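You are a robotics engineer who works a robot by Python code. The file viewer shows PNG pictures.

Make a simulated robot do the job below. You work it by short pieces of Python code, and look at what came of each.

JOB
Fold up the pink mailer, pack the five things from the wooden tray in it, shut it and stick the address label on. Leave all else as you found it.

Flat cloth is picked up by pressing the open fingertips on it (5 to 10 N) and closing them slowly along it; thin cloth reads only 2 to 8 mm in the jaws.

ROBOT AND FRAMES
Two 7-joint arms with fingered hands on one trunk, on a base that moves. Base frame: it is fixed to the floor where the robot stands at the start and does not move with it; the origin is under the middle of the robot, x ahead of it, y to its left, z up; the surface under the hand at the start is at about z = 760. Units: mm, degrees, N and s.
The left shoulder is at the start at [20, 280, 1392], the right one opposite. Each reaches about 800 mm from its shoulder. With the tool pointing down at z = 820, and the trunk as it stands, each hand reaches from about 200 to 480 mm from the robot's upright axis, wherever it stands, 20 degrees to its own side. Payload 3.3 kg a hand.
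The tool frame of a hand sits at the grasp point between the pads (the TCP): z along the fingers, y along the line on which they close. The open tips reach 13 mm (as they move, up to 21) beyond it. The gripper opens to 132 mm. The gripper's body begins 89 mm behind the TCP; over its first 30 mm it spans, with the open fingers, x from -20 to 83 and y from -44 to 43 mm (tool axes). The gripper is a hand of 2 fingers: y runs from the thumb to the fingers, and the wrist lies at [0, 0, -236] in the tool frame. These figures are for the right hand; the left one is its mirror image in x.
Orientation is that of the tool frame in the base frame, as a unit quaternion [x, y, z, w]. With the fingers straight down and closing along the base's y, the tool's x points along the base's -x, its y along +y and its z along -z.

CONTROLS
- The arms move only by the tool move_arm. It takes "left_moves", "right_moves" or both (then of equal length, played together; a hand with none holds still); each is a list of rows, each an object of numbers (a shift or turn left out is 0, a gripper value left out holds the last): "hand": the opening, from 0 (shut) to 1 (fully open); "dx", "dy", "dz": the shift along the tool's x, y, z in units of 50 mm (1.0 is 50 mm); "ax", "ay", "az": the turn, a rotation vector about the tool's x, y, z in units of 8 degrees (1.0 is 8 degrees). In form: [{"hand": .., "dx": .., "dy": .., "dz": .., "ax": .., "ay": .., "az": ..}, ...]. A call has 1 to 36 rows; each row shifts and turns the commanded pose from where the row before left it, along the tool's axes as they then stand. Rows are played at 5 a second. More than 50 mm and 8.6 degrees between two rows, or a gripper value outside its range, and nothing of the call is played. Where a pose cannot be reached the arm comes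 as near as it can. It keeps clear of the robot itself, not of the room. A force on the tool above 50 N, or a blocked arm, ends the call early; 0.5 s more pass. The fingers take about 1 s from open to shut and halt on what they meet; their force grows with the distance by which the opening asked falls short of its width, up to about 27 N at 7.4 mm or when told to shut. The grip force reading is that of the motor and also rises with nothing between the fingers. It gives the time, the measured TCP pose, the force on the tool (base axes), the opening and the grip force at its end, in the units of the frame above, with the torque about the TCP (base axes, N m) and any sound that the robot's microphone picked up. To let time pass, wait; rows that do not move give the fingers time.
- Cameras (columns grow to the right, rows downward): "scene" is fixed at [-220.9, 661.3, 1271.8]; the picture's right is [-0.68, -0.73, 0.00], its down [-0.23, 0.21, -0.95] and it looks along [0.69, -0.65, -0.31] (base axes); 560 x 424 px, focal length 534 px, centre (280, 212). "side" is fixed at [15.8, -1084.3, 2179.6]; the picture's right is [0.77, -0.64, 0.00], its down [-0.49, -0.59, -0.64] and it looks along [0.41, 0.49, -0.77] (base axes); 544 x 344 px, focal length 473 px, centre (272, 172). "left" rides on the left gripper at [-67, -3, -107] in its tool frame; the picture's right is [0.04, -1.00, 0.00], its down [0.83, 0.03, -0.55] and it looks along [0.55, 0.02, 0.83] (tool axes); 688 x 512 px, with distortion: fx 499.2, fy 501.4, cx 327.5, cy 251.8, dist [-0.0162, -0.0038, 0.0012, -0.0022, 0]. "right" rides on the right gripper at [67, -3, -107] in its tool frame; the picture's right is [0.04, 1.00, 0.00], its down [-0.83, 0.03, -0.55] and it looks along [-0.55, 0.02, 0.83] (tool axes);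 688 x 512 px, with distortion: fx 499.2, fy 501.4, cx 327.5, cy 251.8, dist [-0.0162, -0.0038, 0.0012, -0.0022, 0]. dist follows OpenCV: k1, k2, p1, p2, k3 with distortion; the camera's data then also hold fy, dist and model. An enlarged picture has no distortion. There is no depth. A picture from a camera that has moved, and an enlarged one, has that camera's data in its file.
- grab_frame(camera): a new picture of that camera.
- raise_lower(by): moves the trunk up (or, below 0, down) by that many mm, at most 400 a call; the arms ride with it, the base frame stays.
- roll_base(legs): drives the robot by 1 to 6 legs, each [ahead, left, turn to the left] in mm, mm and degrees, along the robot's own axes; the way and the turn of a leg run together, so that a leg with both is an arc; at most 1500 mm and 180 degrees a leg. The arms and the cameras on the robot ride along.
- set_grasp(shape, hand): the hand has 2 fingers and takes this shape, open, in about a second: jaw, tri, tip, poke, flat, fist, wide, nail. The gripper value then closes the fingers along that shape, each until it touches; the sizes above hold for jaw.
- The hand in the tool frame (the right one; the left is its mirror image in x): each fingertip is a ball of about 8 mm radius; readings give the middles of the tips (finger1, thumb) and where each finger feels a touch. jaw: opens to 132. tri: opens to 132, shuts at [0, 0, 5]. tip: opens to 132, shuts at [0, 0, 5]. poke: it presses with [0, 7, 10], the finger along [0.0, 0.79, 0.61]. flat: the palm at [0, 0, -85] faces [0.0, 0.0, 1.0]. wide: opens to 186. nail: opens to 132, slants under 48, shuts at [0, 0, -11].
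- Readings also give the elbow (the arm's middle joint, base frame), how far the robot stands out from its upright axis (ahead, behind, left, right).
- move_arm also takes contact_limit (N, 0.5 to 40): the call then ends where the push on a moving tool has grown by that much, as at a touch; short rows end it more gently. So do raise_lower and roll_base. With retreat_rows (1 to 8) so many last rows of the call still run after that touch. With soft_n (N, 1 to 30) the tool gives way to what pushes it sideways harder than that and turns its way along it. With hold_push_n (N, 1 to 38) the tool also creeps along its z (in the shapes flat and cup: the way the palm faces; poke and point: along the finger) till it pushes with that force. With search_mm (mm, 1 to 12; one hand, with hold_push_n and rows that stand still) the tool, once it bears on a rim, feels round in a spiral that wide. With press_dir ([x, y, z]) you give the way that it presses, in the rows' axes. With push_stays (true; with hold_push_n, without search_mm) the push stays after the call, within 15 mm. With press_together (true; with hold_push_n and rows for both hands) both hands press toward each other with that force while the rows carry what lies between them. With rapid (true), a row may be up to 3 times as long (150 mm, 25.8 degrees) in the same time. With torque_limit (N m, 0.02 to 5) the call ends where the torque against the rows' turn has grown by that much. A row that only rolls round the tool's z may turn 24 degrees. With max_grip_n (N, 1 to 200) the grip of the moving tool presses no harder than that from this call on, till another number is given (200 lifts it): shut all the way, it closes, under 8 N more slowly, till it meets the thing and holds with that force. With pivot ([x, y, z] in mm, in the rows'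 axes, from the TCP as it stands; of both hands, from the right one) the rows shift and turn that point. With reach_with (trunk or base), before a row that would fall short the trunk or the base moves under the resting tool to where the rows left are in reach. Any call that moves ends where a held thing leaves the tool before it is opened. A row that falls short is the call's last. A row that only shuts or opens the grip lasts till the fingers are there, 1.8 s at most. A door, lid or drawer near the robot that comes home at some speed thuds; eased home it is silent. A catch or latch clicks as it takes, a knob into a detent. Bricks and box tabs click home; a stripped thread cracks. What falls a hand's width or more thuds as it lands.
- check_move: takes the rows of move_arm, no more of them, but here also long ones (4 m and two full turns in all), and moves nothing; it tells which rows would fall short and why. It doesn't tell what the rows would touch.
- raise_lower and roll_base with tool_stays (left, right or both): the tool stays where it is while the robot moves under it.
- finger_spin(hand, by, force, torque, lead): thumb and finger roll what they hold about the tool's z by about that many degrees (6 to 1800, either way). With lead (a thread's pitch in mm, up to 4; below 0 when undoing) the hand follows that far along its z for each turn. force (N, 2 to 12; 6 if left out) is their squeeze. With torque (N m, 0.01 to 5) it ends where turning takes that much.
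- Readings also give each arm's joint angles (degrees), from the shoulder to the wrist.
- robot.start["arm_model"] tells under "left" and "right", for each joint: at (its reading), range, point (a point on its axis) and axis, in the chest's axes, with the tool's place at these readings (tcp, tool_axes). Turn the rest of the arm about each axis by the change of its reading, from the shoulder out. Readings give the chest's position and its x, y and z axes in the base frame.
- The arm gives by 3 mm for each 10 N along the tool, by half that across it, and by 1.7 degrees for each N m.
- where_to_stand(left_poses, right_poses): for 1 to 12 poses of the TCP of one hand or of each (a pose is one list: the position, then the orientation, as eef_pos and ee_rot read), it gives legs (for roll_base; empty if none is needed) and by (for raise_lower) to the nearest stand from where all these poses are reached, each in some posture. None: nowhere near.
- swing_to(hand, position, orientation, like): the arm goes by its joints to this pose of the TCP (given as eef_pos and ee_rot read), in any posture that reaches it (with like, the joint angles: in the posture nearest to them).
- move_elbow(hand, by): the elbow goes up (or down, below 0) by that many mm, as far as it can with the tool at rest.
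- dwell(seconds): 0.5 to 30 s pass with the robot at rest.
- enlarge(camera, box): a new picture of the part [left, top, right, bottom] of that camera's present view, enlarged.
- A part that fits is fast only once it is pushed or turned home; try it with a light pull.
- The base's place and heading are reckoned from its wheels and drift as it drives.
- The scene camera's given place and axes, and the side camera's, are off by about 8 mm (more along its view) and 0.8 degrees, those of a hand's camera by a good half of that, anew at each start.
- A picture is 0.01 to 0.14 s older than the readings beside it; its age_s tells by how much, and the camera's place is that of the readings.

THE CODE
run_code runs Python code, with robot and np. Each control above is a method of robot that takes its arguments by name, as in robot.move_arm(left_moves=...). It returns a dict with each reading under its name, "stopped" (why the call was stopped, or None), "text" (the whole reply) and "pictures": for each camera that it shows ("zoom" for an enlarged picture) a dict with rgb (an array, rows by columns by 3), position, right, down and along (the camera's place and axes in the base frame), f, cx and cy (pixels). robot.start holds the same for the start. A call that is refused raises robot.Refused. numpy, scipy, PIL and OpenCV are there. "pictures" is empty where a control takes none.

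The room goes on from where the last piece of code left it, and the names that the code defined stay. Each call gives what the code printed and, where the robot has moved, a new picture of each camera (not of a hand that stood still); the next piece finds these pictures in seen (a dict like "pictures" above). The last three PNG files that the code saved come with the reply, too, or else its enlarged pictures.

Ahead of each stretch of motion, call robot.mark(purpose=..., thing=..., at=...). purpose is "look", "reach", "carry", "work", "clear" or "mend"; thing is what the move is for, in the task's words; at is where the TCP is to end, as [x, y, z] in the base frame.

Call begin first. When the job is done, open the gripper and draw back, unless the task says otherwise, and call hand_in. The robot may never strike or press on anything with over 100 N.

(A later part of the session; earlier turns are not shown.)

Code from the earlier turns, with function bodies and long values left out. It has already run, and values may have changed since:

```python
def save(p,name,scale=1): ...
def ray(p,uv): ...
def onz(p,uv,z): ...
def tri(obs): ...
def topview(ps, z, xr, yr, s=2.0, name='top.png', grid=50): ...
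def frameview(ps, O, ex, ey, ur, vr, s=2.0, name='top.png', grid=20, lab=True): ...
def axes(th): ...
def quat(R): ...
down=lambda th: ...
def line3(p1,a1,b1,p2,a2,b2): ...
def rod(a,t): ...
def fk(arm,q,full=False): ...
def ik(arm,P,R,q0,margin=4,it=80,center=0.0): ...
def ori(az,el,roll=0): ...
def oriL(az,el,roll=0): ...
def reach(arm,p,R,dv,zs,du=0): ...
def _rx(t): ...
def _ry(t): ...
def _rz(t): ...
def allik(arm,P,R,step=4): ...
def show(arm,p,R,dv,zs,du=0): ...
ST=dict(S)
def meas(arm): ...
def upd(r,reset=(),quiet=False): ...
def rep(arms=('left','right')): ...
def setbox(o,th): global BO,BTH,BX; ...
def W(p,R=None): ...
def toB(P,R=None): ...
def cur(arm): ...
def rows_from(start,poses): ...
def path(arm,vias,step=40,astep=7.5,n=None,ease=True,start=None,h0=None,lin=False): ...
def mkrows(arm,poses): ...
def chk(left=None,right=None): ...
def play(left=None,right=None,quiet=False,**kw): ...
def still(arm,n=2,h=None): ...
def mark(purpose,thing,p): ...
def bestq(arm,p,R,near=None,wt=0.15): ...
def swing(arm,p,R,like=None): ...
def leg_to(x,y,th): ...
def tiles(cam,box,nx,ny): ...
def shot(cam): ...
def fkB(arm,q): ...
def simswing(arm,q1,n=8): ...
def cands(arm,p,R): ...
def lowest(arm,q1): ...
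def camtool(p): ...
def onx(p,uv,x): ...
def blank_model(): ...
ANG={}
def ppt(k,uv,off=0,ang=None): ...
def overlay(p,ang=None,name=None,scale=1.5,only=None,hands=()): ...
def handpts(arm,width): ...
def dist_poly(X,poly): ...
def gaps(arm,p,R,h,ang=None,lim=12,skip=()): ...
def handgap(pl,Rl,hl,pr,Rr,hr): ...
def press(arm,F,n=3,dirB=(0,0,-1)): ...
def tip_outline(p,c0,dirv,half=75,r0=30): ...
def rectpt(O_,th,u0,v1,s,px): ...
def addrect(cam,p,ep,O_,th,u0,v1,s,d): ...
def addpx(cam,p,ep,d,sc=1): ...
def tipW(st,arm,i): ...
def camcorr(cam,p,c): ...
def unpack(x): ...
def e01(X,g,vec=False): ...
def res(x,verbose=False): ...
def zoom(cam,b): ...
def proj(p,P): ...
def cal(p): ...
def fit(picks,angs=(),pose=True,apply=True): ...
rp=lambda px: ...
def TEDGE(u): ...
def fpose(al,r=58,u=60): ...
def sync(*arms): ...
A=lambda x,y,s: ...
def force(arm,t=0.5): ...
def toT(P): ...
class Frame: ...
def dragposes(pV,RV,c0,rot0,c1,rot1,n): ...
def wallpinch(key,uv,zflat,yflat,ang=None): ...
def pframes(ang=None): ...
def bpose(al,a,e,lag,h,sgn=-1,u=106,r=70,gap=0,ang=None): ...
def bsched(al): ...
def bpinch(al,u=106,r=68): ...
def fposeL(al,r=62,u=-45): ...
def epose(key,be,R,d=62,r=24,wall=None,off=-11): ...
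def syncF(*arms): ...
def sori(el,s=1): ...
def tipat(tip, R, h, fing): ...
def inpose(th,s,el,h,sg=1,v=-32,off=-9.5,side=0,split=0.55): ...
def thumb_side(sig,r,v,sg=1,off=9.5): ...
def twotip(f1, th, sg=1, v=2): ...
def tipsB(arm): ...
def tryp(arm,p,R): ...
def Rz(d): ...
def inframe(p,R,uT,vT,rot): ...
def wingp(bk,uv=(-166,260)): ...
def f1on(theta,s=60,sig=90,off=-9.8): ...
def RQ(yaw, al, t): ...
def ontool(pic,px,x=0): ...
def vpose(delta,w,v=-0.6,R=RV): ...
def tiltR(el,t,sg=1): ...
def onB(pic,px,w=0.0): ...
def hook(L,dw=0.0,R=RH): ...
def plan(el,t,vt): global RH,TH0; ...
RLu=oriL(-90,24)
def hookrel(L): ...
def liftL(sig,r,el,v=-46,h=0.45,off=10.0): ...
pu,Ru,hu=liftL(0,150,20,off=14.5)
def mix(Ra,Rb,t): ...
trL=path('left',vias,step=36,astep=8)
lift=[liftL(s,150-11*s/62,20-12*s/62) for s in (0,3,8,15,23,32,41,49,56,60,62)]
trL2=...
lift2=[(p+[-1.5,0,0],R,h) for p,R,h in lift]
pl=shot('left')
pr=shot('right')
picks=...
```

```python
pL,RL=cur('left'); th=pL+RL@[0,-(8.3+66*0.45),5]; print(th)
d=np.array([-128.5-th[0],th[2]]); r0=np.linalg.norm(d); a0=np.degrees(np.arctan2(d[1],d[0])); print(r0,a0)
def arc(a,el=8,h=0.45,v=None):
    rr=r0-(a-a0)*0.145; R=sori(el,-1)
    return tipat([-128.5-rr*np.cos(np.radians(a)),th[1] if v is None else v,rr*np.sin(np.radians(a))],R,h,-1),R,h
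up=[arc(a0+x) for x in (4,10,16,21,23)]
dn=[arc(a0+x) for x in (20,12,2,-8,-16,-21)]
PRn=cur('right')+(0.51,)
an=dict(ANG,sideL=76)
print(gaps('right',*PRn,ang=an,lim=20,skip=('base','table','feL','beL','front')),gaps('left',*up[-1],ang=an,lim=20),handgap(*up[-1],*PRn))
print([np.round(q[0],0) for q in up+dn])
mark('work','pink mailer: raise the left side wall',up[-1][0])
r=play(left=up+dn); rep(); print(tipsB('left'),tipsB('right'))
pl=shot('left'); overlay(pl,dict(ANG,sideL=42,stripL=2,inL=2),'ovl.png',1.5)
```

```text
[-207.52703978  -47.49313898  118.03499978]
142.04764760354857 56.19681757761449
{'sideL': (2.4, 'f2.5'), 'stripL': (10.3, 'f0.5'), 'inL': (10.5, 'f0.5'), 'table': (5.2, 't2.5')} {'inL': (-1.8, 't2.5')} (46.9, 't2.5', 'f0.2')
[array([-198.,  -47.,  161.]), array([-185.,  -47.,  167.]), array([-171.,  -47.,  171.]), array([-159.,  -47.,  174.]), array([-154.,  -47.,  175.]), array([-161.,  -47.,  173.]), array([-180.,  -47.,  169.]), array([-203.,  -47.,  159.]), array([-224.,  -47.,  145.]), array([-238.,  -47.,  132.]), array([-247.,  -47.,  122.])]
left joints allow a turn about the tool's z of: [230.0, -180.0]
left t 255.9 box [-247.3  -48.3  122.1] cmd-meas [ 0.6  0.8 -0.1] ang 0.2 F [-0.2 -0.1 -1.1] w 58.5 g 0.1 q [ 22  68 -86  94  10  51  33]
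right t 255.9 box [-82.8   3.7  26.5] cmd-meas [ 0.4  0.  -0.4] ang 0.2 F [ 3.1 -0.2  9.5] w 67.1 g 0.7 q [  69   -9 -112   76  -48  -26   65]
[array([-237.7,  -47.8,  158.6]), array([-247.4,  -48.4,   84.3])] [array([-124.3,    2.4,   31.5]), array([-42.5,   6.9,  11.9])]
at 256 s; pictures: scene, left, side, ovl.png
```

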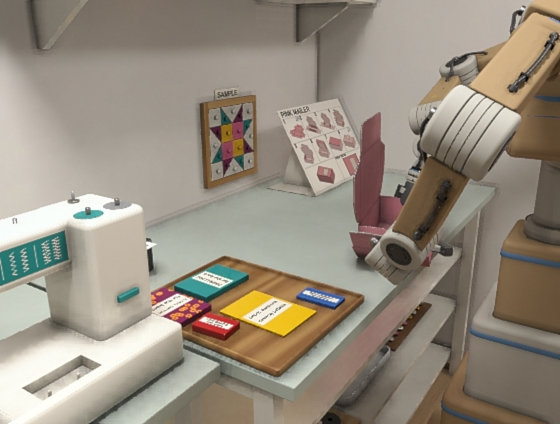

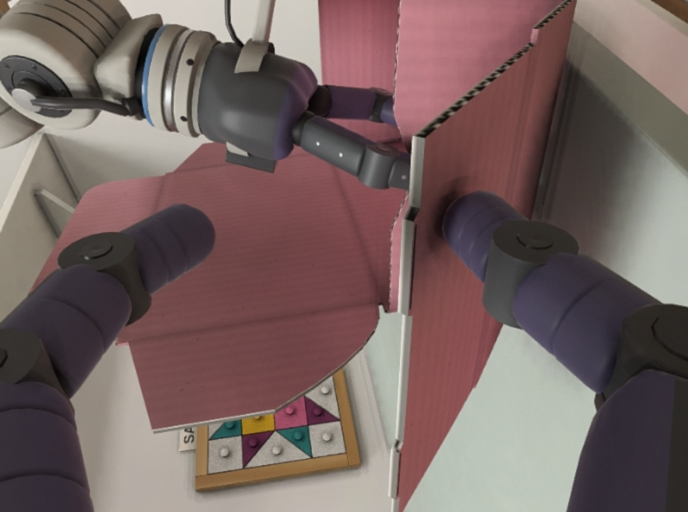

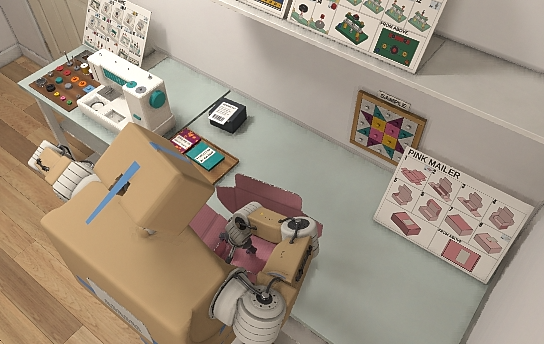

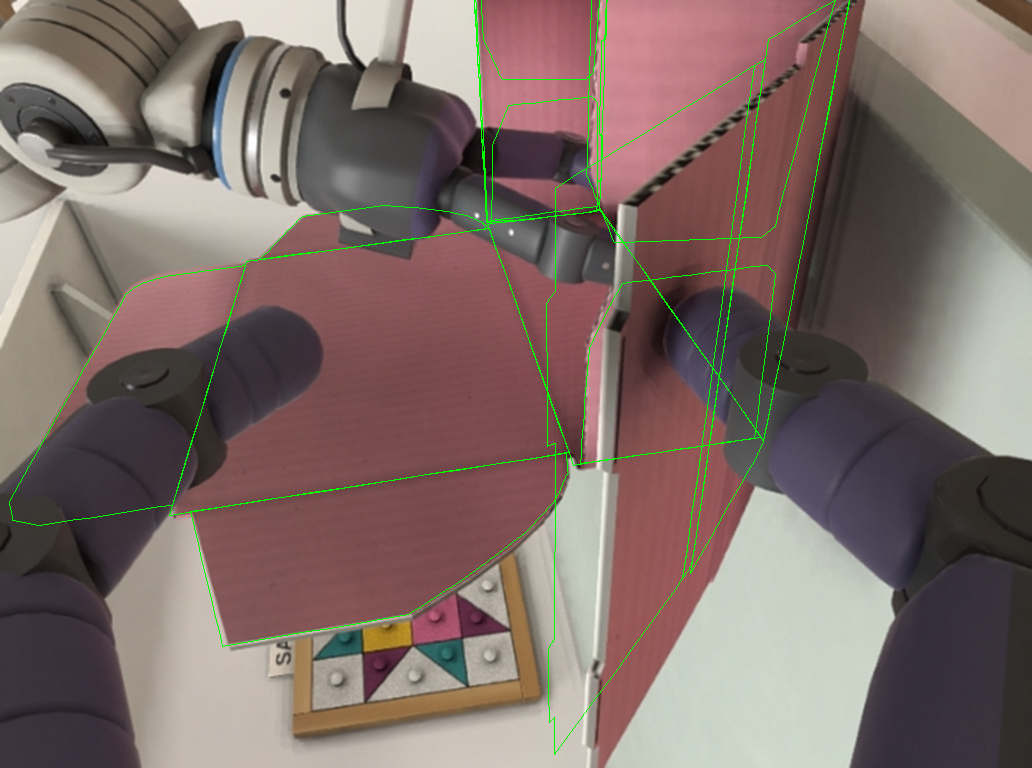

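```python
ANG.update(sideL=35,stripL=4,inL=4)
picks=[(pl,A(803,43,1.5),'sideL',(-207.3,-83)),(pl,A(627,206,1.5),'inL',(-289.1,-76)),(pl,A(712,581,1.5),'sideL',(-207.3,83)),
 (pl,A(608,471,1.5),'inL',(-291.5,-28.5)),(pl,A(593,668,1.5),'inL',(-290.5,28.5)),(pl,A(589,745,1.5),'inL',(-291.5,58.5)),(pl,A(800,66,1.5),'sideL',(-207.3,-79))]
fit(picks,angs=('sideL','inL'),pose=False,apply=True)
overlay(pl,None,'ovl.png',1.5)
print(ST.get('left_touch'), r.get('left_touch'), gaps('left',*cur('left'),0.45,lim=10))
print([np.round(ppt('inL',(-x,0),0,ANG),1) for x in (214.2,260,289.1,291.5)])
```

```text
shift [-0.  0. -0.] {'sideL': 36.0, 'inL': 3.4} res [0.3 0.8 0.3 0.7 0.9 0.4 0.8]
[None, [0.6, -33.0, 11.7]] None {'inL': (0.3, 't2.5')}
[array([-197.5,    0. ,   49.8]), array([-230.8,    0. ,   81.2]), array([-252. ,    0. ,  101.2]), array([-253.7,    0. ,  102.8])]
at 256 s; pictures: ovl.png
```

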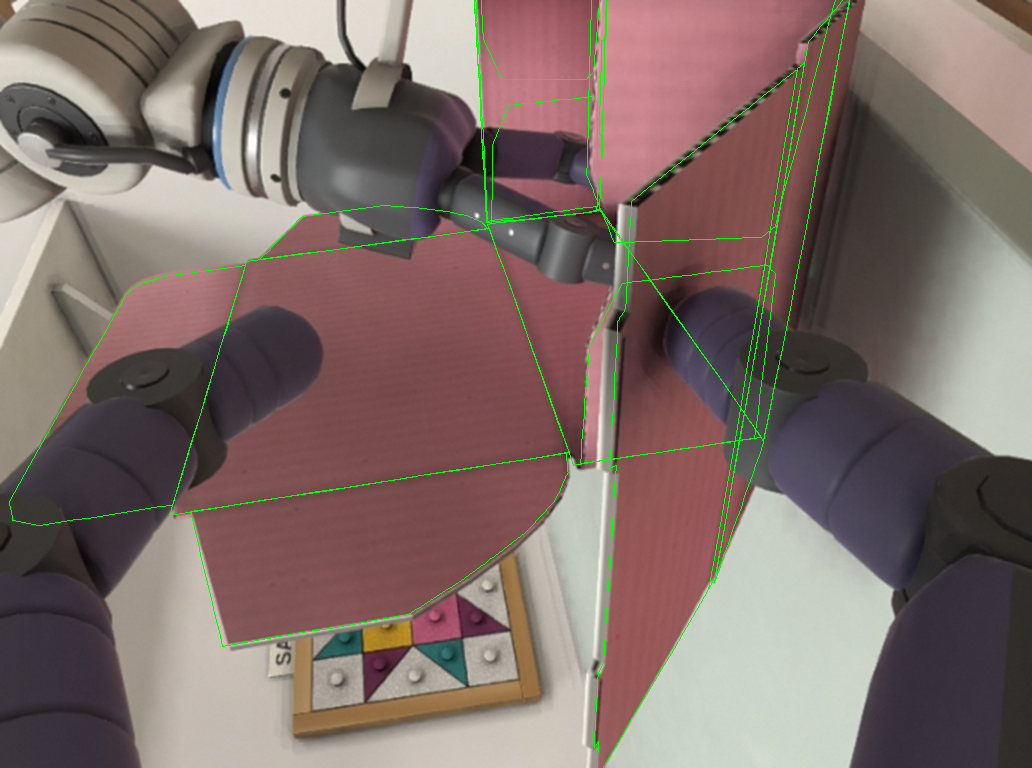

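```python
pR,RR=cur('right')
sh=RR@np.array([0,1.,0])
trR=[(pR+sh*5+[0,0,-0.5],RR,0.66),(pR+sh*11+[0,0,-1.5],RR,0.72),(pR+sh*13.5+[0,0,-1.5],RR,0.72)]
RA=sori(87,1); pA=np.array([36,-4,15.5])
trR+=path('right',[(pR+sh*14+[0,0,42],RR,0.72),(pR+[25,-3,68],mix(RR,RA,0.3),0.55),(pA+[-18,0,50],RA,0.1),(pA,RA,0.0)],start=(trR[-1][0],RR),h0=0.72,step=30)
def f1L(sig,theta,s):
    (u,w),an=f1on(theta,s,sig); return np.array([-u,w])
VL=-8
def f1pose(sig,theta,s,el,h,back=0,up=0):
    q=f1L(sig,theta,s); R=sori(el,-1); return tipat([q[0]-back,VL,q[1]+up],R,h,1),R,h
c0=f1pose(36,7.4,64,12,0.3)
trL=path('left',[(np.array([-275,-40,103.]),sori(9,-1),0.36),(c0[0]+[-27,-12,16],c0[1],0.3),(c0[0]+[-20,-2,0],c0[1],0.3),(c0[0]+[-4,0,-1],c0[1],0.3)],n=len(trR))
an=dict(ANG,feL=83,beL=83)
for a,b in zip(trL,trR): print(np.round(a[0]),round(a[2],2),gaps('left',*a,ang=an,lim=12),'|',np.round(b[0]),round(b[2],2),gaps('right',*b,ang=an,lim=8))
def angL(sig,theta): return dict(ANG,sideL=sig,stripL=theta*.4,inL=theta*.6,feL=90,beL=90)
push=[];pa=[]
for k in np.linspace(0,1,8)[1:]:
    sig=36+54*k; theta=7.4+(16-7.4)*min(1,2*k); s=64-10*k
    push.append(f1pose(sig,theta,s,12,0.3+0.3*min(1,k*1.15))); pa.append(angL(sig,theta))
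roll=[]
for theta in (16,28,42,56,70,84,98,112,125,137,148,158,166,172):
    s=np.interp(theta,[16,180],[54,48]); q=f1L(90,theta,s)
    tb=(128.5+np.interp(theta,[16,70,105,180],[14,12,8.5,8.0]),np.interp(theta,[16,100,180],[45,37,34]))
    p,R,h,el=twotip((-q[0],q[1]),tb,-1,VL); roll.append((p,R,h)); pa.append(angL(90,theta))
for q,an in zip(push+roll,pa):
    print(round(an['sideL']),round(an['stripL']+an['inL']),np.round(q[0]),round(np.degrees(np.arcsin(-q[1][2,2]))),round(q[2],2),gaps('left',*q,ang=an,lim=6),handgap(*q,pA,RA,0)[0],gaps('right',pA,RA,0,ang=an,lim=25,skip=('base','table','front','back','sideR','inR','stripR','feR','beR')))
```

```text
[-253.  -47.  119.] 0.43 {'inL': (5.5, 't2.5')} | [-87.   3.  27.] 0.66 {'base': (1.5, 't2.5'), 'feL': (-6.9, 'f1.4'), 'beL': (-3.1, 'f2.5'), 'table': (3.5, 't2.5')}
[-261.  -45.  114.] 0.41 {} | [-93.   3.  27.] 0.72 {'base': (1.0, 't2.5'), 'feL': (-3.4, 'f1.3'), 'beL': (3.9, 'f2.1'), 'table': (3.0, 't2.5')}
[-269.  -43.  109.] 0.38 {} | [-96.   3.  28.] 0.72 {'base': (1.6, 't2.5'), 'feL': (-1.1, 'f1.3'), 'beL': (5.6, 'f1.5'), 'sideL': (7.6, 'f2.5'), 'table': (3.6, 't2.5')}
[-275.  -40.  103.] 0.36 {} | [-96.   3.  47.] 0.72 {'feL': (5.8, 'f2.2'), 'beL': (7.4, 'f2.3')}
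[-280.  -36.   96.] 0.34 {} | [-96.   3.  72.] 0.72 {}
[-285.  -30.   89.] 0.33 {} | [-75.   2.  90.] 0.61 {}
[-288.  -24.   81.] 0.31 {} | [-47.   0.  93.] 0.49 {}
[-288.  -18.   74.] 0.3 {} | [-17.  -2.  86.] 0.33 {}
[-285.  -13.   64.] 0.3 {} | [ 9. -4. 73.] 0.18 {}
[-280.  -10.   60.] 0.3 {'table': (8.5, 't0.5')} | [24. -4. 57.] 0.08 {}
[-271.   -8.   59.] 0.3 {'inL': (7.5, 'f2.5'), 'table': (7.8, 't0.5')} | [34. -4. 30.] 0.02 {}
[-266.   -8.   59.] 0.3 {'inL': (3.9, 'f2.5'), 'table': (7.7, 't0.5')} | [36. -4. 15.] 0.0 {'base': (1.8, 't2.5'), 'table': (3.8, 't2.5')}
44 10 [-247.   -8.   73.] 12 0.35 {'inL': (0.3, 'f2.5')} 216.3 {'table': (3.8, 't2.5')}
51 12 [-229.   -8.   84.] 12 0.4 {'inL': (0.3, 'f2.5')} 201.9 {'table': (3.8, 't2.5')}
59 15 [-210.   -8.   92.] 12 0.45 {'inL': (0.3, 'f2.5')} 184.1 {'table': (3.8, 't2.5')}
67 16 [-192.   -8.   96.] 12 0.5 {'inL': (0.3, 'f2.5')} 165.0 {'table': (3.8, 't2.5')}
75 16 [-174.   -8.   96.] 12 0.55 {'inL': (0.4, 'f2.5')} 146.7 {'table': (3.8, 't2.5')}
82 16 [-156.   -8.   95.] 12 0.6 {'inL': (0.4, 'f2.5')} 128.0 {'table': (3.8, 't2.5')}
90 16 [-137.   -8.   93.] 12 0.6 {'sideL': (4.3, 't2.5'), 'inL': (0.4, 'f2.5')} 109.4 {'table': (3.8, 't2.5')}
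90 16 [-137.   -8.   93.] 12 0.6 {'sideL': (4.7, 't2.5'), 'inL': (0.4, 'f2.5')} 109.4 {'table': (3.8, 't2.5')}
90 28 [-131.   -8.   92.] 19 0.62 {'sideL': (4.3, 't2.5'), 'inL': (0.4, 'f2.5')} 97.4 {'table': (3.8, 't2.5')}
90 42 [-124.   -8.   89.] 26 0.62 {'sideL': (3.8, 't2.5'), 'inL': (0.3, 'f2.5')} 84.6 {'table': (3.8, 't2.5')}
90 56 [-118.   -8.   84.] 34 0.61 {'sideL': (3.3, 't2.5'), 'inL': (0.3, 'f2.5')} 73.9 {'table': (3.8, 't2.5')}
90 70 [-114.   -8.   79.] 41 0.58 {'feL': (5.6, 't2.5'), 'sideL': (2.8, 't2.5'), 'inL': (0.3, 'f2.5')} 66.6 {'table': (3.8, 't2.5')}
90 84 [-110.   -8.   72.] 47 0.54 {'feL': (4.2, 't2.5'), 'sideL': (1.4, 't2.5'), 'inL': (0.3, 'f2.5')} 58.5 {'table': (3.8, 't2.5')}
90 98 [-108.   -8.   65.] 54 0.49 {'feL': (2.9, 't2.5'), 'sideL': (0.1, 't2.5'), 'inL': (0.3, 'f2.5')} 53.1 {'table': (3.8, 't2.5')}
90 112 [-107.   -8.   59.] 61 0.43 {'feL': (2.1, 't2.5'), 'sideL': (-0.7, 't2.5'), 'inL': (0.4, 'f2.5')} 50.9 {'table': (3.8, 't2.5')}
90 125 [-108.   -8.   53.] 68 0.37 {'feL': (2.1, 't2.5'), 'sideL': (-0.7, 't2.5'), 'inL': (0.4, 'f2.5')} 52.9 {'table': (3.8, 't2.5')}
90 137 [-110.   -8.   48.] 74 0.31 {'feL': (2.0, 't2.5'), 'sideL': (-0.8, 't2.5'), 'inL': (0.5, 'f2.5')} 54.0 {'table': (3.8, 't2.5')}
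90 148 [-113.   -8.   45.] 80 0.25 {'feL': (1.9, 't2.5'), 'sideL': (-0.9, 't2.5'), 'inL': (0.6, 'f2.5')} 52.2 {'table': (3.8, 't2.5')}
90 158 [-116.   -8.   42.] 85 0.19 {'feL': (1.8, 't2.5'), 'sideL': (-1.0, 't2.5'), 'inL': (0.7, 'f2.5')} 50.7 {'table': (3.8, 't2.5')}
90 166 [-119.   -8.   40.] 89 0.15 {'feL': (1.8, 't2.5'), 'sideL': (-1.0, 't2.5'), 'inL': (0.8, 'f2.5')} 50.0 {'table': (3.8, 't2.5')}
90 172 [-121.   -8.   39.] 87 0.11 {'feL': (1.8, 't2.5'), 'sideL': (-1.0, 't2.5'), 'inL': (0.9, 'f2.5')} 50.0 {'table': (3.8, 't2.5')}
at 256 s; pictures: none, as the robot has not moved
```

```python
trR[1]=(pR+sh*11+[0,0,-1.5],RR,0.73); trR[2]=(pR+sh*16+[0,0,-2],RR,0.76)
trR[3]=(trR[3][0]+sh*2,trR[3][1],0.76); trR[4]=(trR[4][0]+sh*2,trR[4][1],0.76)
chk(left=trL,right=trR)
mark('reach','pink mailer: floor (right) and left side panel (left)',pA)
r=play(left=trL,right=trR); rep(); print(tipsB('left'),tipsB('right'))
ANG.update(feL=83,beL=83)
pl=shot('left'); overlay(pl,None,'ovl.png',1.5); pr=shot('right'); overlay(pr,None,'ovr.png',1.5)
```

```text
left_moves 12 every row is in reach
left fingertips at the last pose, as now bent (base frame): [[364.0, -206.0, 857.0], [358.0, -192.0, 784.0]]
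right_moves 12 every row is in reach
right fingertips at the last pose, as now bent (base frame): [[479.0, -426.0, 771.0], [516.0, -501.0, 765.0]]
left joints allow a turn about the tool's z of: [260.0, -200.0]|right joints allow a turn about the tool's z of: [140.0, -250.0]
left t 258.8 box [-266.5   -9.5   59.7] cmd-meas [ 0.9  1.5 -0.6] ang 0.3 F [-3.   0.6  1.6] w 41.1 g 0.0 q [ 25  57 -86  70   6  60  34]
right t 258.8 box [37.4 -4.8 15.2] cmd-meas [-1.4  0.8  0.3] ang 0.2 F [ 3.7 -2.  16.8] w 20.3 g 0.0 q [  72   -3 -110   68  -64   -9   60]
[array([-255.9,   -9.1,   86.8]), array([-266.7,   -9.7,   30.6])] [array([24.9, -4.7, 10.8]), array([62.4, -4.6,  9.7])]
at 260 s; pictures: scene, right, left, side, ovl.png, ovr.png
```

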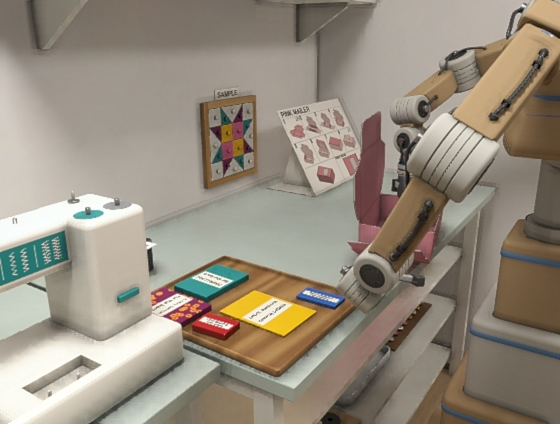

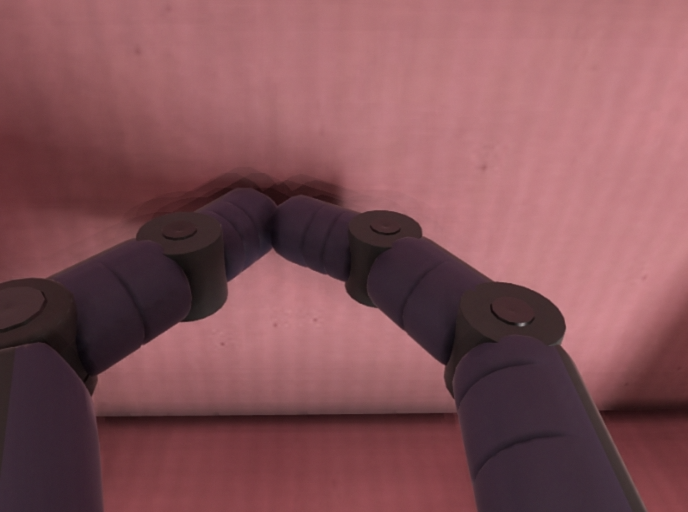

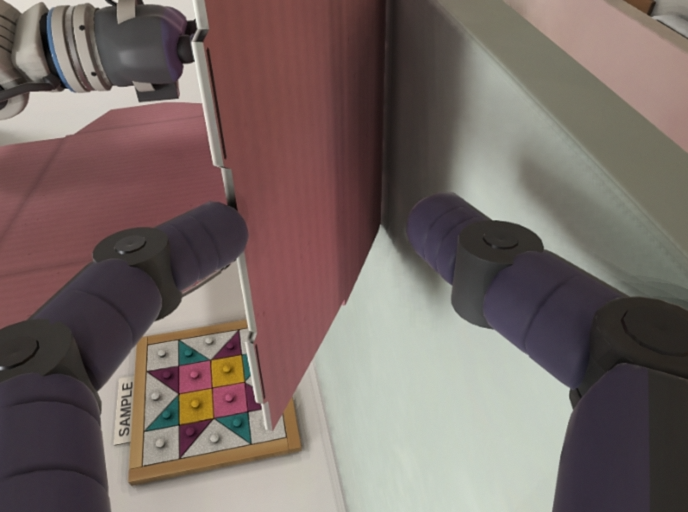

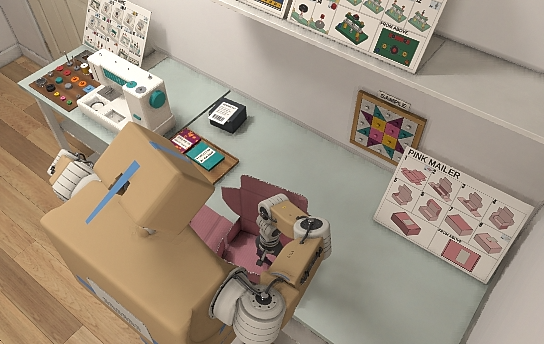

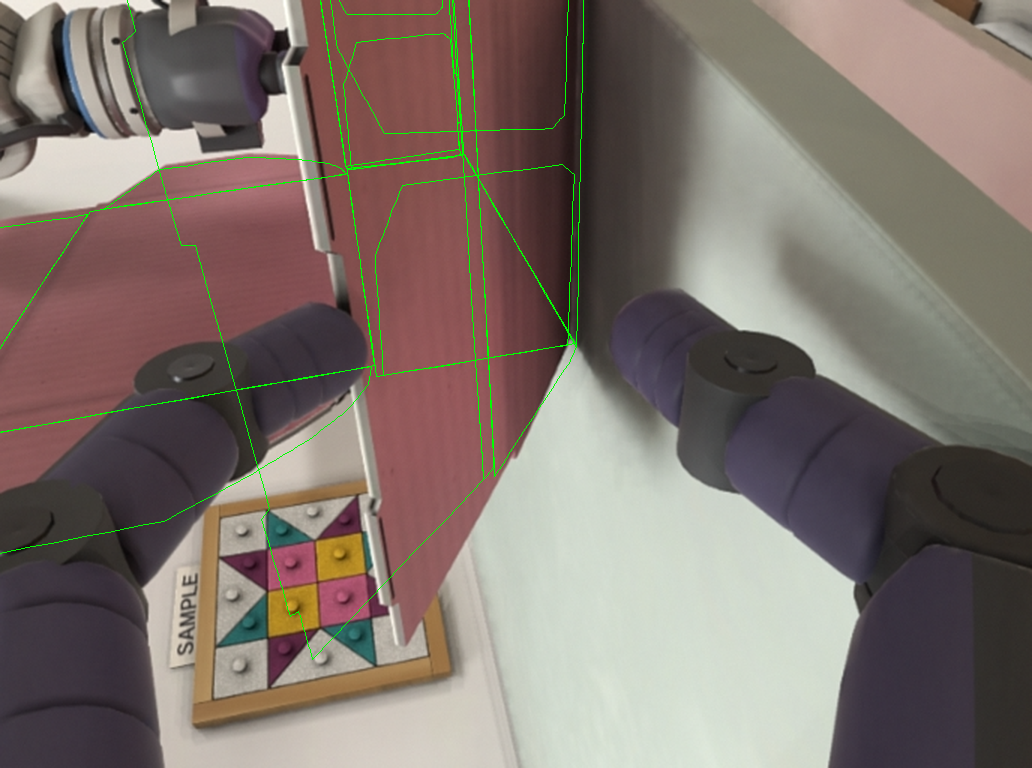

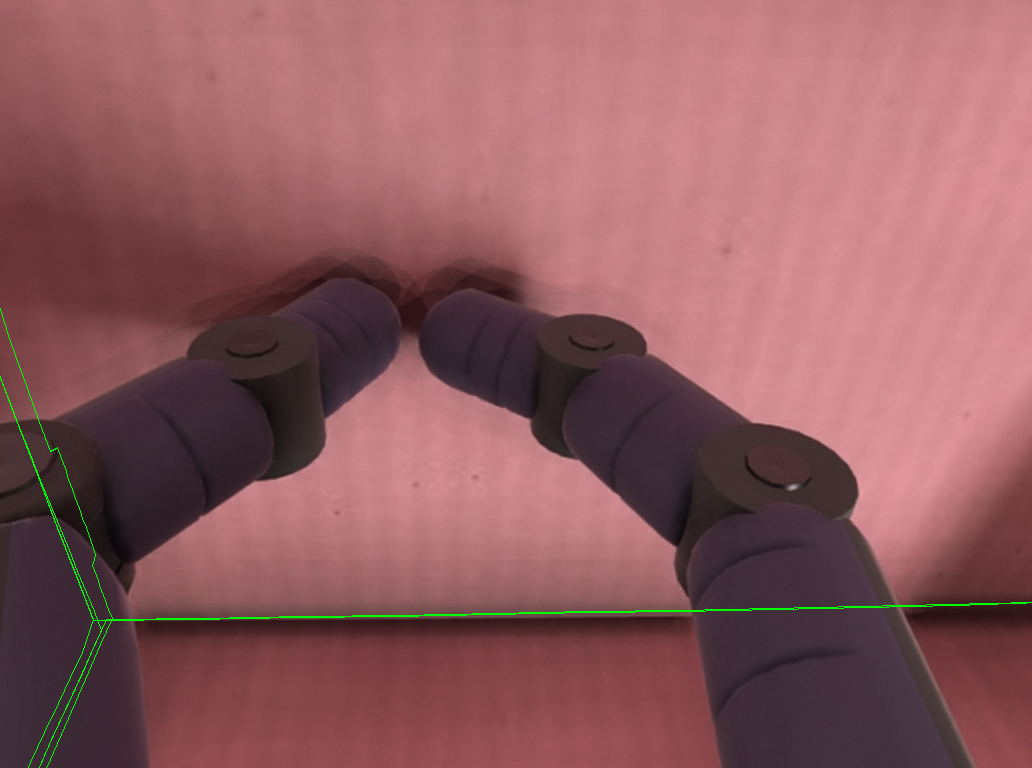

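```python
g=robot.grab_frame(camera='left'); print(list(g.keys())); print(g['text'][:1500])
ANG.update(sideL=30,stripL=2,inL=3)
picks=[(pl,A(516,457,1.5),'sideL',(-207.3,83)),(pl,A(402,644,1.5),'inL',(-289.1,76)),(pl,A(386,603,1.5),'inL',(-291.5,58.5)),(pl,A(370,508,1.5),'inL',(-291.5,29)),
 (pl,A(321,250,1.5),'inL',(-291.5,-28.5)),(pl,A(292,62,1.5),'inL',(-291.5,-58)),(pl,A(572,340,1.5),'base',(-128.5,81.3)),(pl,A(163,167,1.5),'wingR',(186,288.8)),(pl,A(252,155,1.5),'wingR',(186,229)),
 (pr,A(130,618,1.5),'base',(115,80.4)),]
fit(picks[:9],angs=('sideL','inL'),pose=True,apply=False)
fit(picks[:9],angs=('sideL','inL'),pose=False,apply=False)
```

```text
['stopped', 'text', 'taken', 'pictures']
taken
shift [16.1  4.   0.1] {'sideL': 27.4, 'inL': 4.1} res [1.  0.6 0.7 0.5 0.2 1.  4.2 0.8 2.6]
shift [ 0. -0.  0.] {'sideL': 30.5, 'inL': -0.8} res [ 7.4 10.5 10.   8.4  3.6  3.8  3.2  2.9  4.5]
at 262 s; pictures: none, as the robot has not moved
```

```python
fit(picks[:9],angs=('sideL','inL'),pose=True,apply=True)
ANG.update(feL=81,beL=81)
overlay(pl,None,'ovl.png',1.5)
z=zoom('scene',[320,100,460,310]); overlay(z,None,'z.png',1.5)
z=zoom('side',[180,160,340,290]); overlay(z,None,'z2.png',1.5)
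rep(); print(tipsB('left'),tipsB('right'))
print(toT(BO),BTH-13.5)
print([np.round(ppt('inL',(-x,0),0,ANG),1) for x in (214.2,260,289.1,291.5)])
for u in (-250,-280,-330,-380,-500):
    vs=np.arange(-100,100); print(u,[v for v in vs if toT(W(np.array([u,v,0.]),np.eye(3))[0])[1]>0][:1])
```

```text
shift [16.1  4.   0.1] {'sideL': 27.4, 'inL': 4.1} res [1.  0.6 0.7 0.5 0.2 1.  4.2 0.8 2.6]
left t 258.8 box [-282.6  -13.1   59.7] cmd-meas [ 0.9  1.5 -0.6] ang 0.3 F [-3.   0.6  1.6] w 41.1 g 0.0 q [ 25  57 -86  70   6  60  34]
right t 258.8 box [21.3 -8.8 15.2] cmd-meas [-1.4  0.8  0.3] ang 0.2 F [ 3.7 -2.  16.8] w 20.3 g 0.0 q [  72   -3 -110   68  -64   -9   60]
[array([-272. ,  -12.8,   86.8]), array([-282.8,  -13.4,   30.6])] [array([ 8.8, -8.8, 10.8]), array([46.3, -8.7,  9.7])]
[17.32519367 92.35088659  0.        ] 12.957860390188866
[array([-204.5,    0. ,   38.6]), array([-242.7,    0. ,   63.8]), array([-267. ,    0. ,   79.9]), array([-269. ,    0. ,   81.2])]
-250 [np.int64(-37)]
-280 [np.int64(-30)]
-330 [np.int64(-18)]
-380 [np.int64(-7)]
-500 [np.int64(21)]
at 265 s; pictures: ovl.png, z.png, z2.png
```

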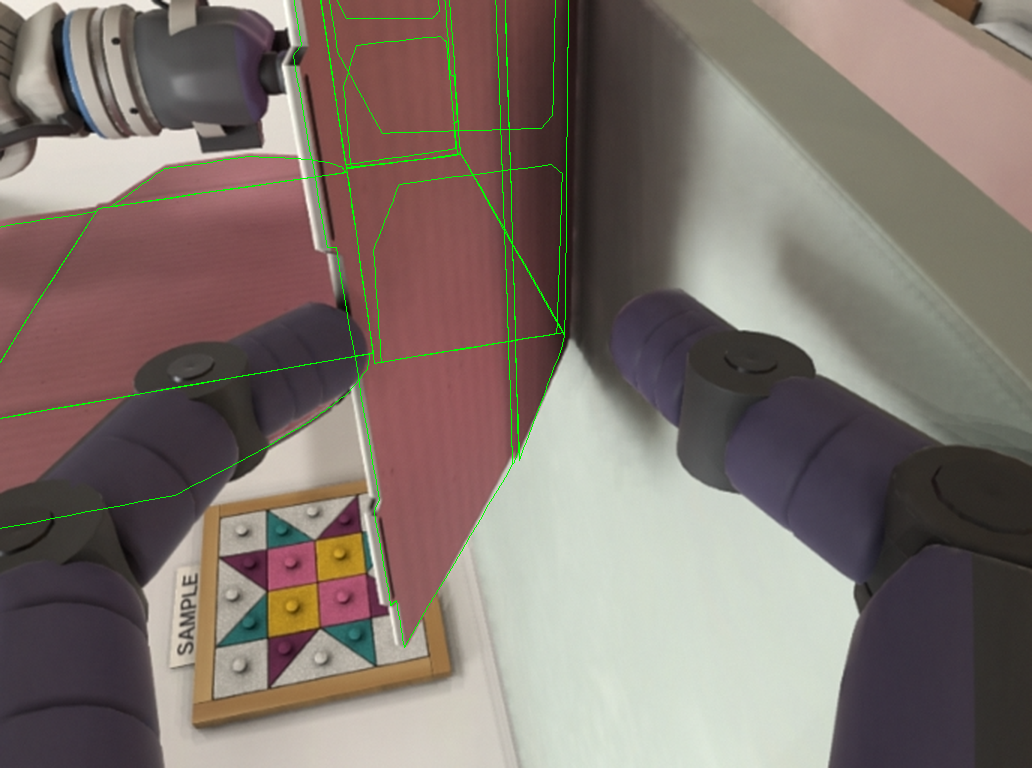

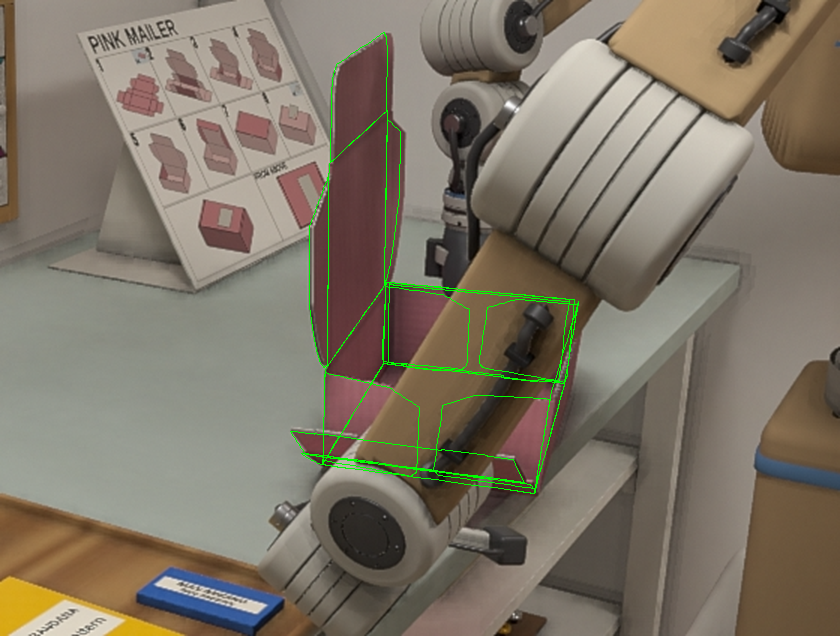

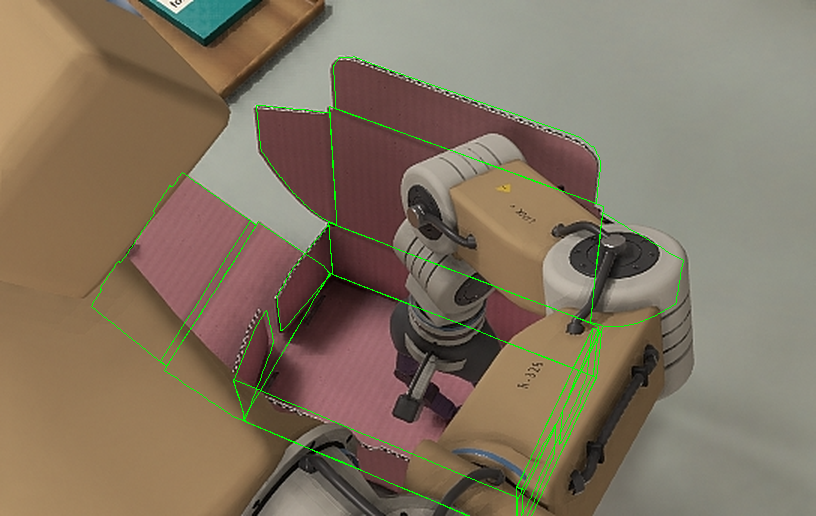

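```python
VL=-11
RL=sori(13,-1)
def f1pose2(sig,theta,s,el,h,off=-9.8):
    (u,w),an=f1on(theta,s,sig,off); R=sori(el,-1); return tipat([-u,VL,w],R,h,1),R,h
c1=f1pose2(27.4,6.1,65,13,0.03,-13); print(c1[0],gaps('left',*c1,lim=14))
trL=[(np.array([-290,-13,60.]),RL,0.22),(np.array([-292,-13,58.]),RL,0.10),(c1[0]+[-15,-1,0],RL,0.03),(c1[0]+[-7,0,-0.5],RL,0.03)]
for q in trL: print(np.round(q[0]),gaps('left',*q,lim=14))
mark('mend','pink mailer: get under the left side panel',trL[-1][0])
r=play(left=trL); rep(); print(tipsB('left'),tipsB('right'))
pl=shot('left'); overlay(pl,None,'ovl.png',1.5)
```

```text
[-272.98878391  -11.           54.87247389] {'inL': (-1.3, 'f2.2'), 'table': (13.2, 't0.5')}
[-290.  -13.   60.] {'inL': (3.7, 'f2.5'), 'table': (12.2, 't0.5')}
[-292.  -13.   58.] {'inL': (9.4, 'f2.5')}
[-288.  -12.   55.] {'inL': (11.1, 'f2.4'), 'table': (13.2, 't0.5')}
[-280.  -11.   54.] {'inL': (4.8, 'f2.3'), 'table': (12.7, 't0.5')}
left joints allow a turn about the tool's z of: [260.0, -200.0]
left t 266.1 box [-279.9  -12.2   54.3] cmd-meas [-0.1  1.2  0.1] ang 0.2 F [0.7 1.1 0.2] w 7.7 g 7.5 q [ 25  57 -86  71   5  58  33]
right t 266.1 box [22.9 -6.6 13.3] cmd-meas [-3.  -1.4  2.2] ang 0.3 F [ 4.2 -0.1 11.6] w 9.4 g 8.7 q [  71   -3 -110   68  -63  -10   60]
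[array([-275.3,  -12. ,   61.3]), array([-278.3,  -12.1,   43.2])] [array([28.3, -6.1, 11.5]), array([41. , -6.8, 10.8])]
at 267 s; pictures: scene, left, side, ovl.png
```

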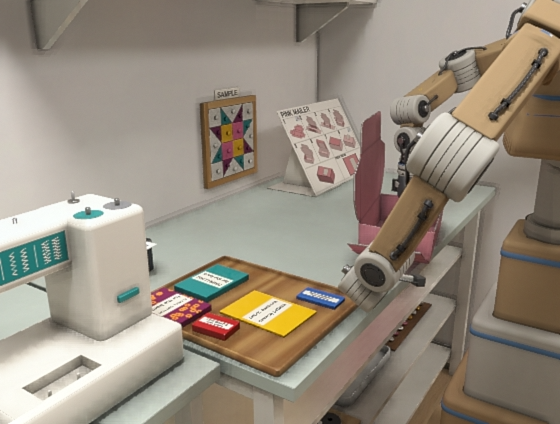

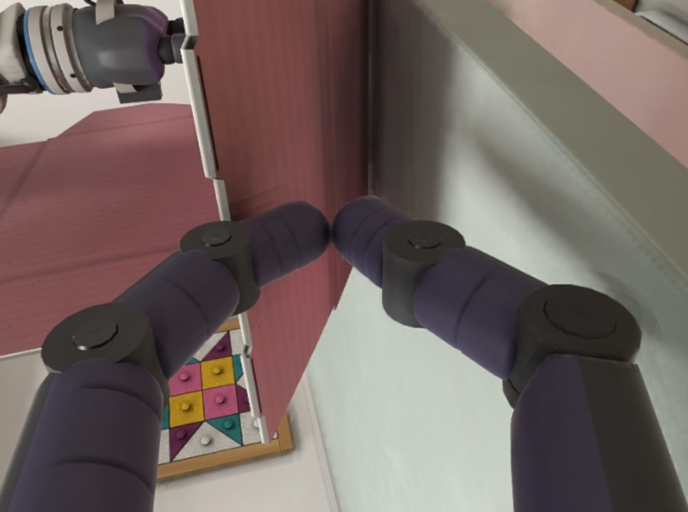

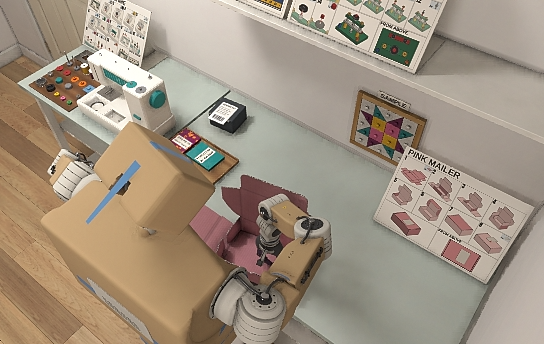

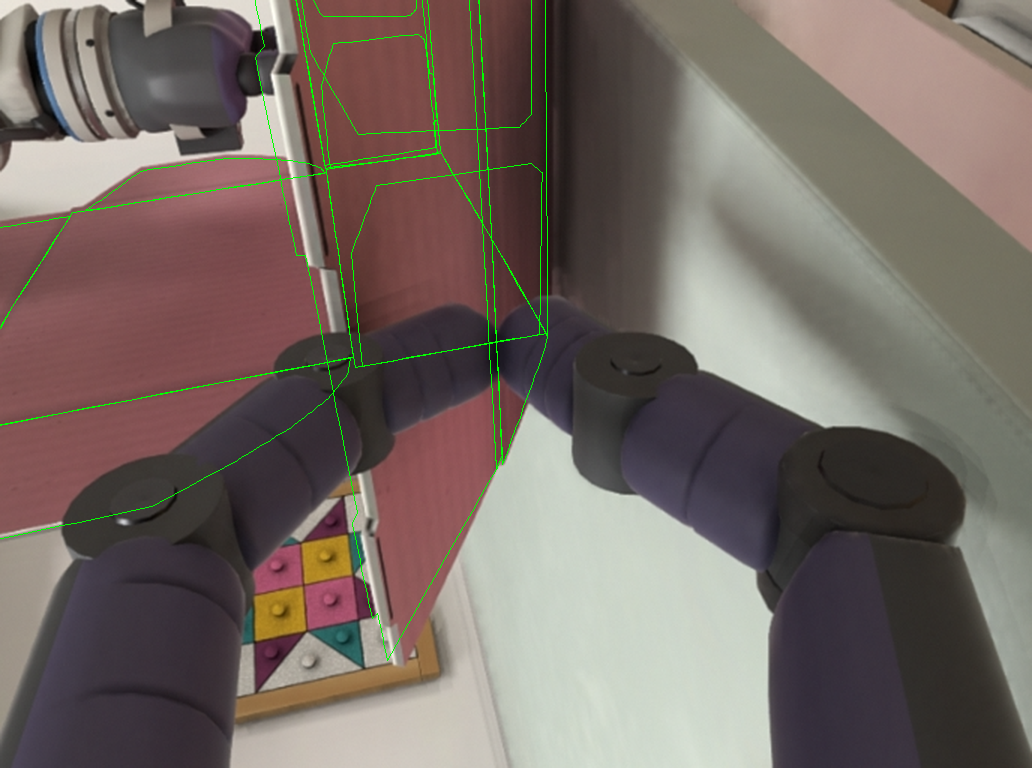

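```python
picks=[(pl,A(503,465,1.5),'sideL',(-207.3,83)),(pl,A(398,662,1.5),'inL',(-289.1,76)),(pl,A(386,625,1.5),'inL',(-291.5,58.5)),(pl,A(367,530,1.5),'inL',(-291.5,29)),
 (pl,A(316,265,1.5),'inL',(-291.5,-28.5)),(pl,A(282,72,1.5),'inL',(-291.5,-58)),(pl,A(141,169,1.5),'wingR',(186,288.8)),(pl,A(235,156,1.5),'wingR',(186,229))]
fit(picks,angs=('sideL',),pose=True,apply=True)
print([np.round(ppt('inL',(-x,0),0,ANG),1) for x in (214.2,260,289.1,291.5)]); print(tipsB('left'),tipsB('right'))
pA,RA=cur('right')
push=[];pa=[]
for sig,theta,s,h,off in [(27,6,68,.03,-13),(31,9,66,.03,-12),(38,12,64.5,.06,-11),(46,14,63,.18,-10),(55,15,61,.32,-9.8),(64,16,59.5,.46,-9.8),(73,16,58,.57,-9.8),(82,16,57,.62,-9.8),(88,16,56,.62,-9.8),(90,17,56,.62,-9.8)]:
    push.append(f1pose2(sig,theta,s,13,h,off)); pa.append(angL(sig,theta))
for q,an in zip(push,pa): print(an['sideL'],np.round(q[0]),gaps('left',*q,ang=an,lim=10))
chk(left=push)
```

```text
shift [ 2.3  1.6 -0.2] {'sideL': 25.9} res [0.4 0.5 0.8 0.5 0.7 0.5 0.4 6. ]
[array([-205.5,    0. ,   36.7]), array([-244.3,    0. ,   61. ]), array([-269. ,    0. ,   76.4]), array([-271. ,    0. ,   77.7])]
[array([-277.5,  -14.6,   61.3]), array([-280.5,  -14.7,   43.2])] [array([26.1, -7.6, 11.5]), array([38.8, -8.3, 10.8])]
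27 [-276.  -11.   55.] {'inL': (0.1, 'f2.3')}
31 [-267.  -11.   68.] {'inL': (-0.1, 'f2.3')}
38 [-253.  -11.   84.] {'inL': (0.8, 'f2.3')}
46 [-237.  -11.   92.] {'inL': (0.5, 'f2.5')}
55 [-219.  -11.   96.] {'inL': (0.3, 'f2.5')}
64 [-199.  -11.   97.] {'inL': (0.3, 'f2.5')}
73 [-179.  -11.   95.] {'inL': (0.4, 'f2.5')}
82 [-157.  -11.   95.] {'inL': (0.4, 'f2.5')}
88 [-143.  -11.   94.] {'sideL': (9.3, 't2.5'), 'inL': (0.4, 'f2.5')}
90 [-137.  -11.   94.] {'feL': (7.8, 't2.5'), 'sideL': (5.0, 't2.5'), 'inL': (0.4, 'f2.5')}
left_moves 10 every row is in reach
left fingertips at the last pose, as now bent (base frame): [[430.0, -331.0, 866.0], [428.0, -327.0, 845.0]]
at 269 s; pictures: scene, side
```

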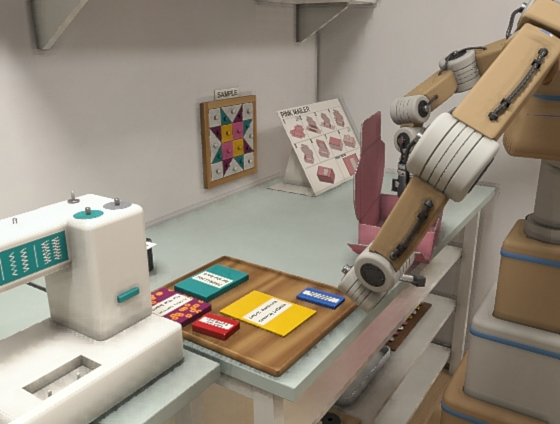

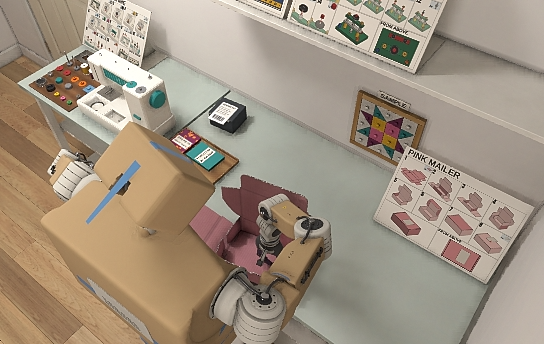

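```python
mark('work','pink mailer: raise the left side wall',push[-1][0])
r=press('right',20,3); rep(['right']); print(tipsB('right'))
r=play(left=push,max_grip_n=14); rep(); print(tipsB('left'),tipsB('right'), r.get('left_touch'))
ANG.update(angL(90,17))
pl=shot('left'); overlay(pl,None,'ovl.png',1.5)
z=zoom('side',[180,160,340,290]); overlay(z,None,'z2.png',1.5)
```

```text
right joints allow a turn about the tool's z of: [160.0, -250.0]
right t 269.9 box [21.  -8.1 12.8] cmd-meas [0. 0. 0.] ang 0.0 F [ 5.5 -2.6 18.8] w 10.0 g 9.4 q [  71   -4 -110   67  -63   -9   60]
[array([25.9, -8.9, 11.4]), array([39.1, -8.3, 10.4])]
left joints allow a turn about the tool's z of: [230.0, -180.0]
left t 272.6 box [-137.1  -11.6   95.5] cmd-meas [ 0.6  0.6 -1.3] ang 0.4 F [-0.4  0.5  1.4] w 90.0 g 0.1 q [ 33  49 -88  90   2  32  36]
right t 272.6 box [19.8 -9.2 13.4] cmd-meas [ 1.2  1.1 -0.6] ang 0.2 F [ 6.  -2.1 20. ] w 10.1 g 8.8 q [  71   -4 -110   67  -64  -10   60]
[array([-120.4,  -11.7,  146. ]), array([-143.4,  -11.9,   47.3])] [array([24.7, -9.9, 12. ]), array([37.9, -9.4, 11. ])] [[-5.1, 55.7, 14.2], None]
at 274 s; pictures: scene, left, side, ovl.png, z2.png
```

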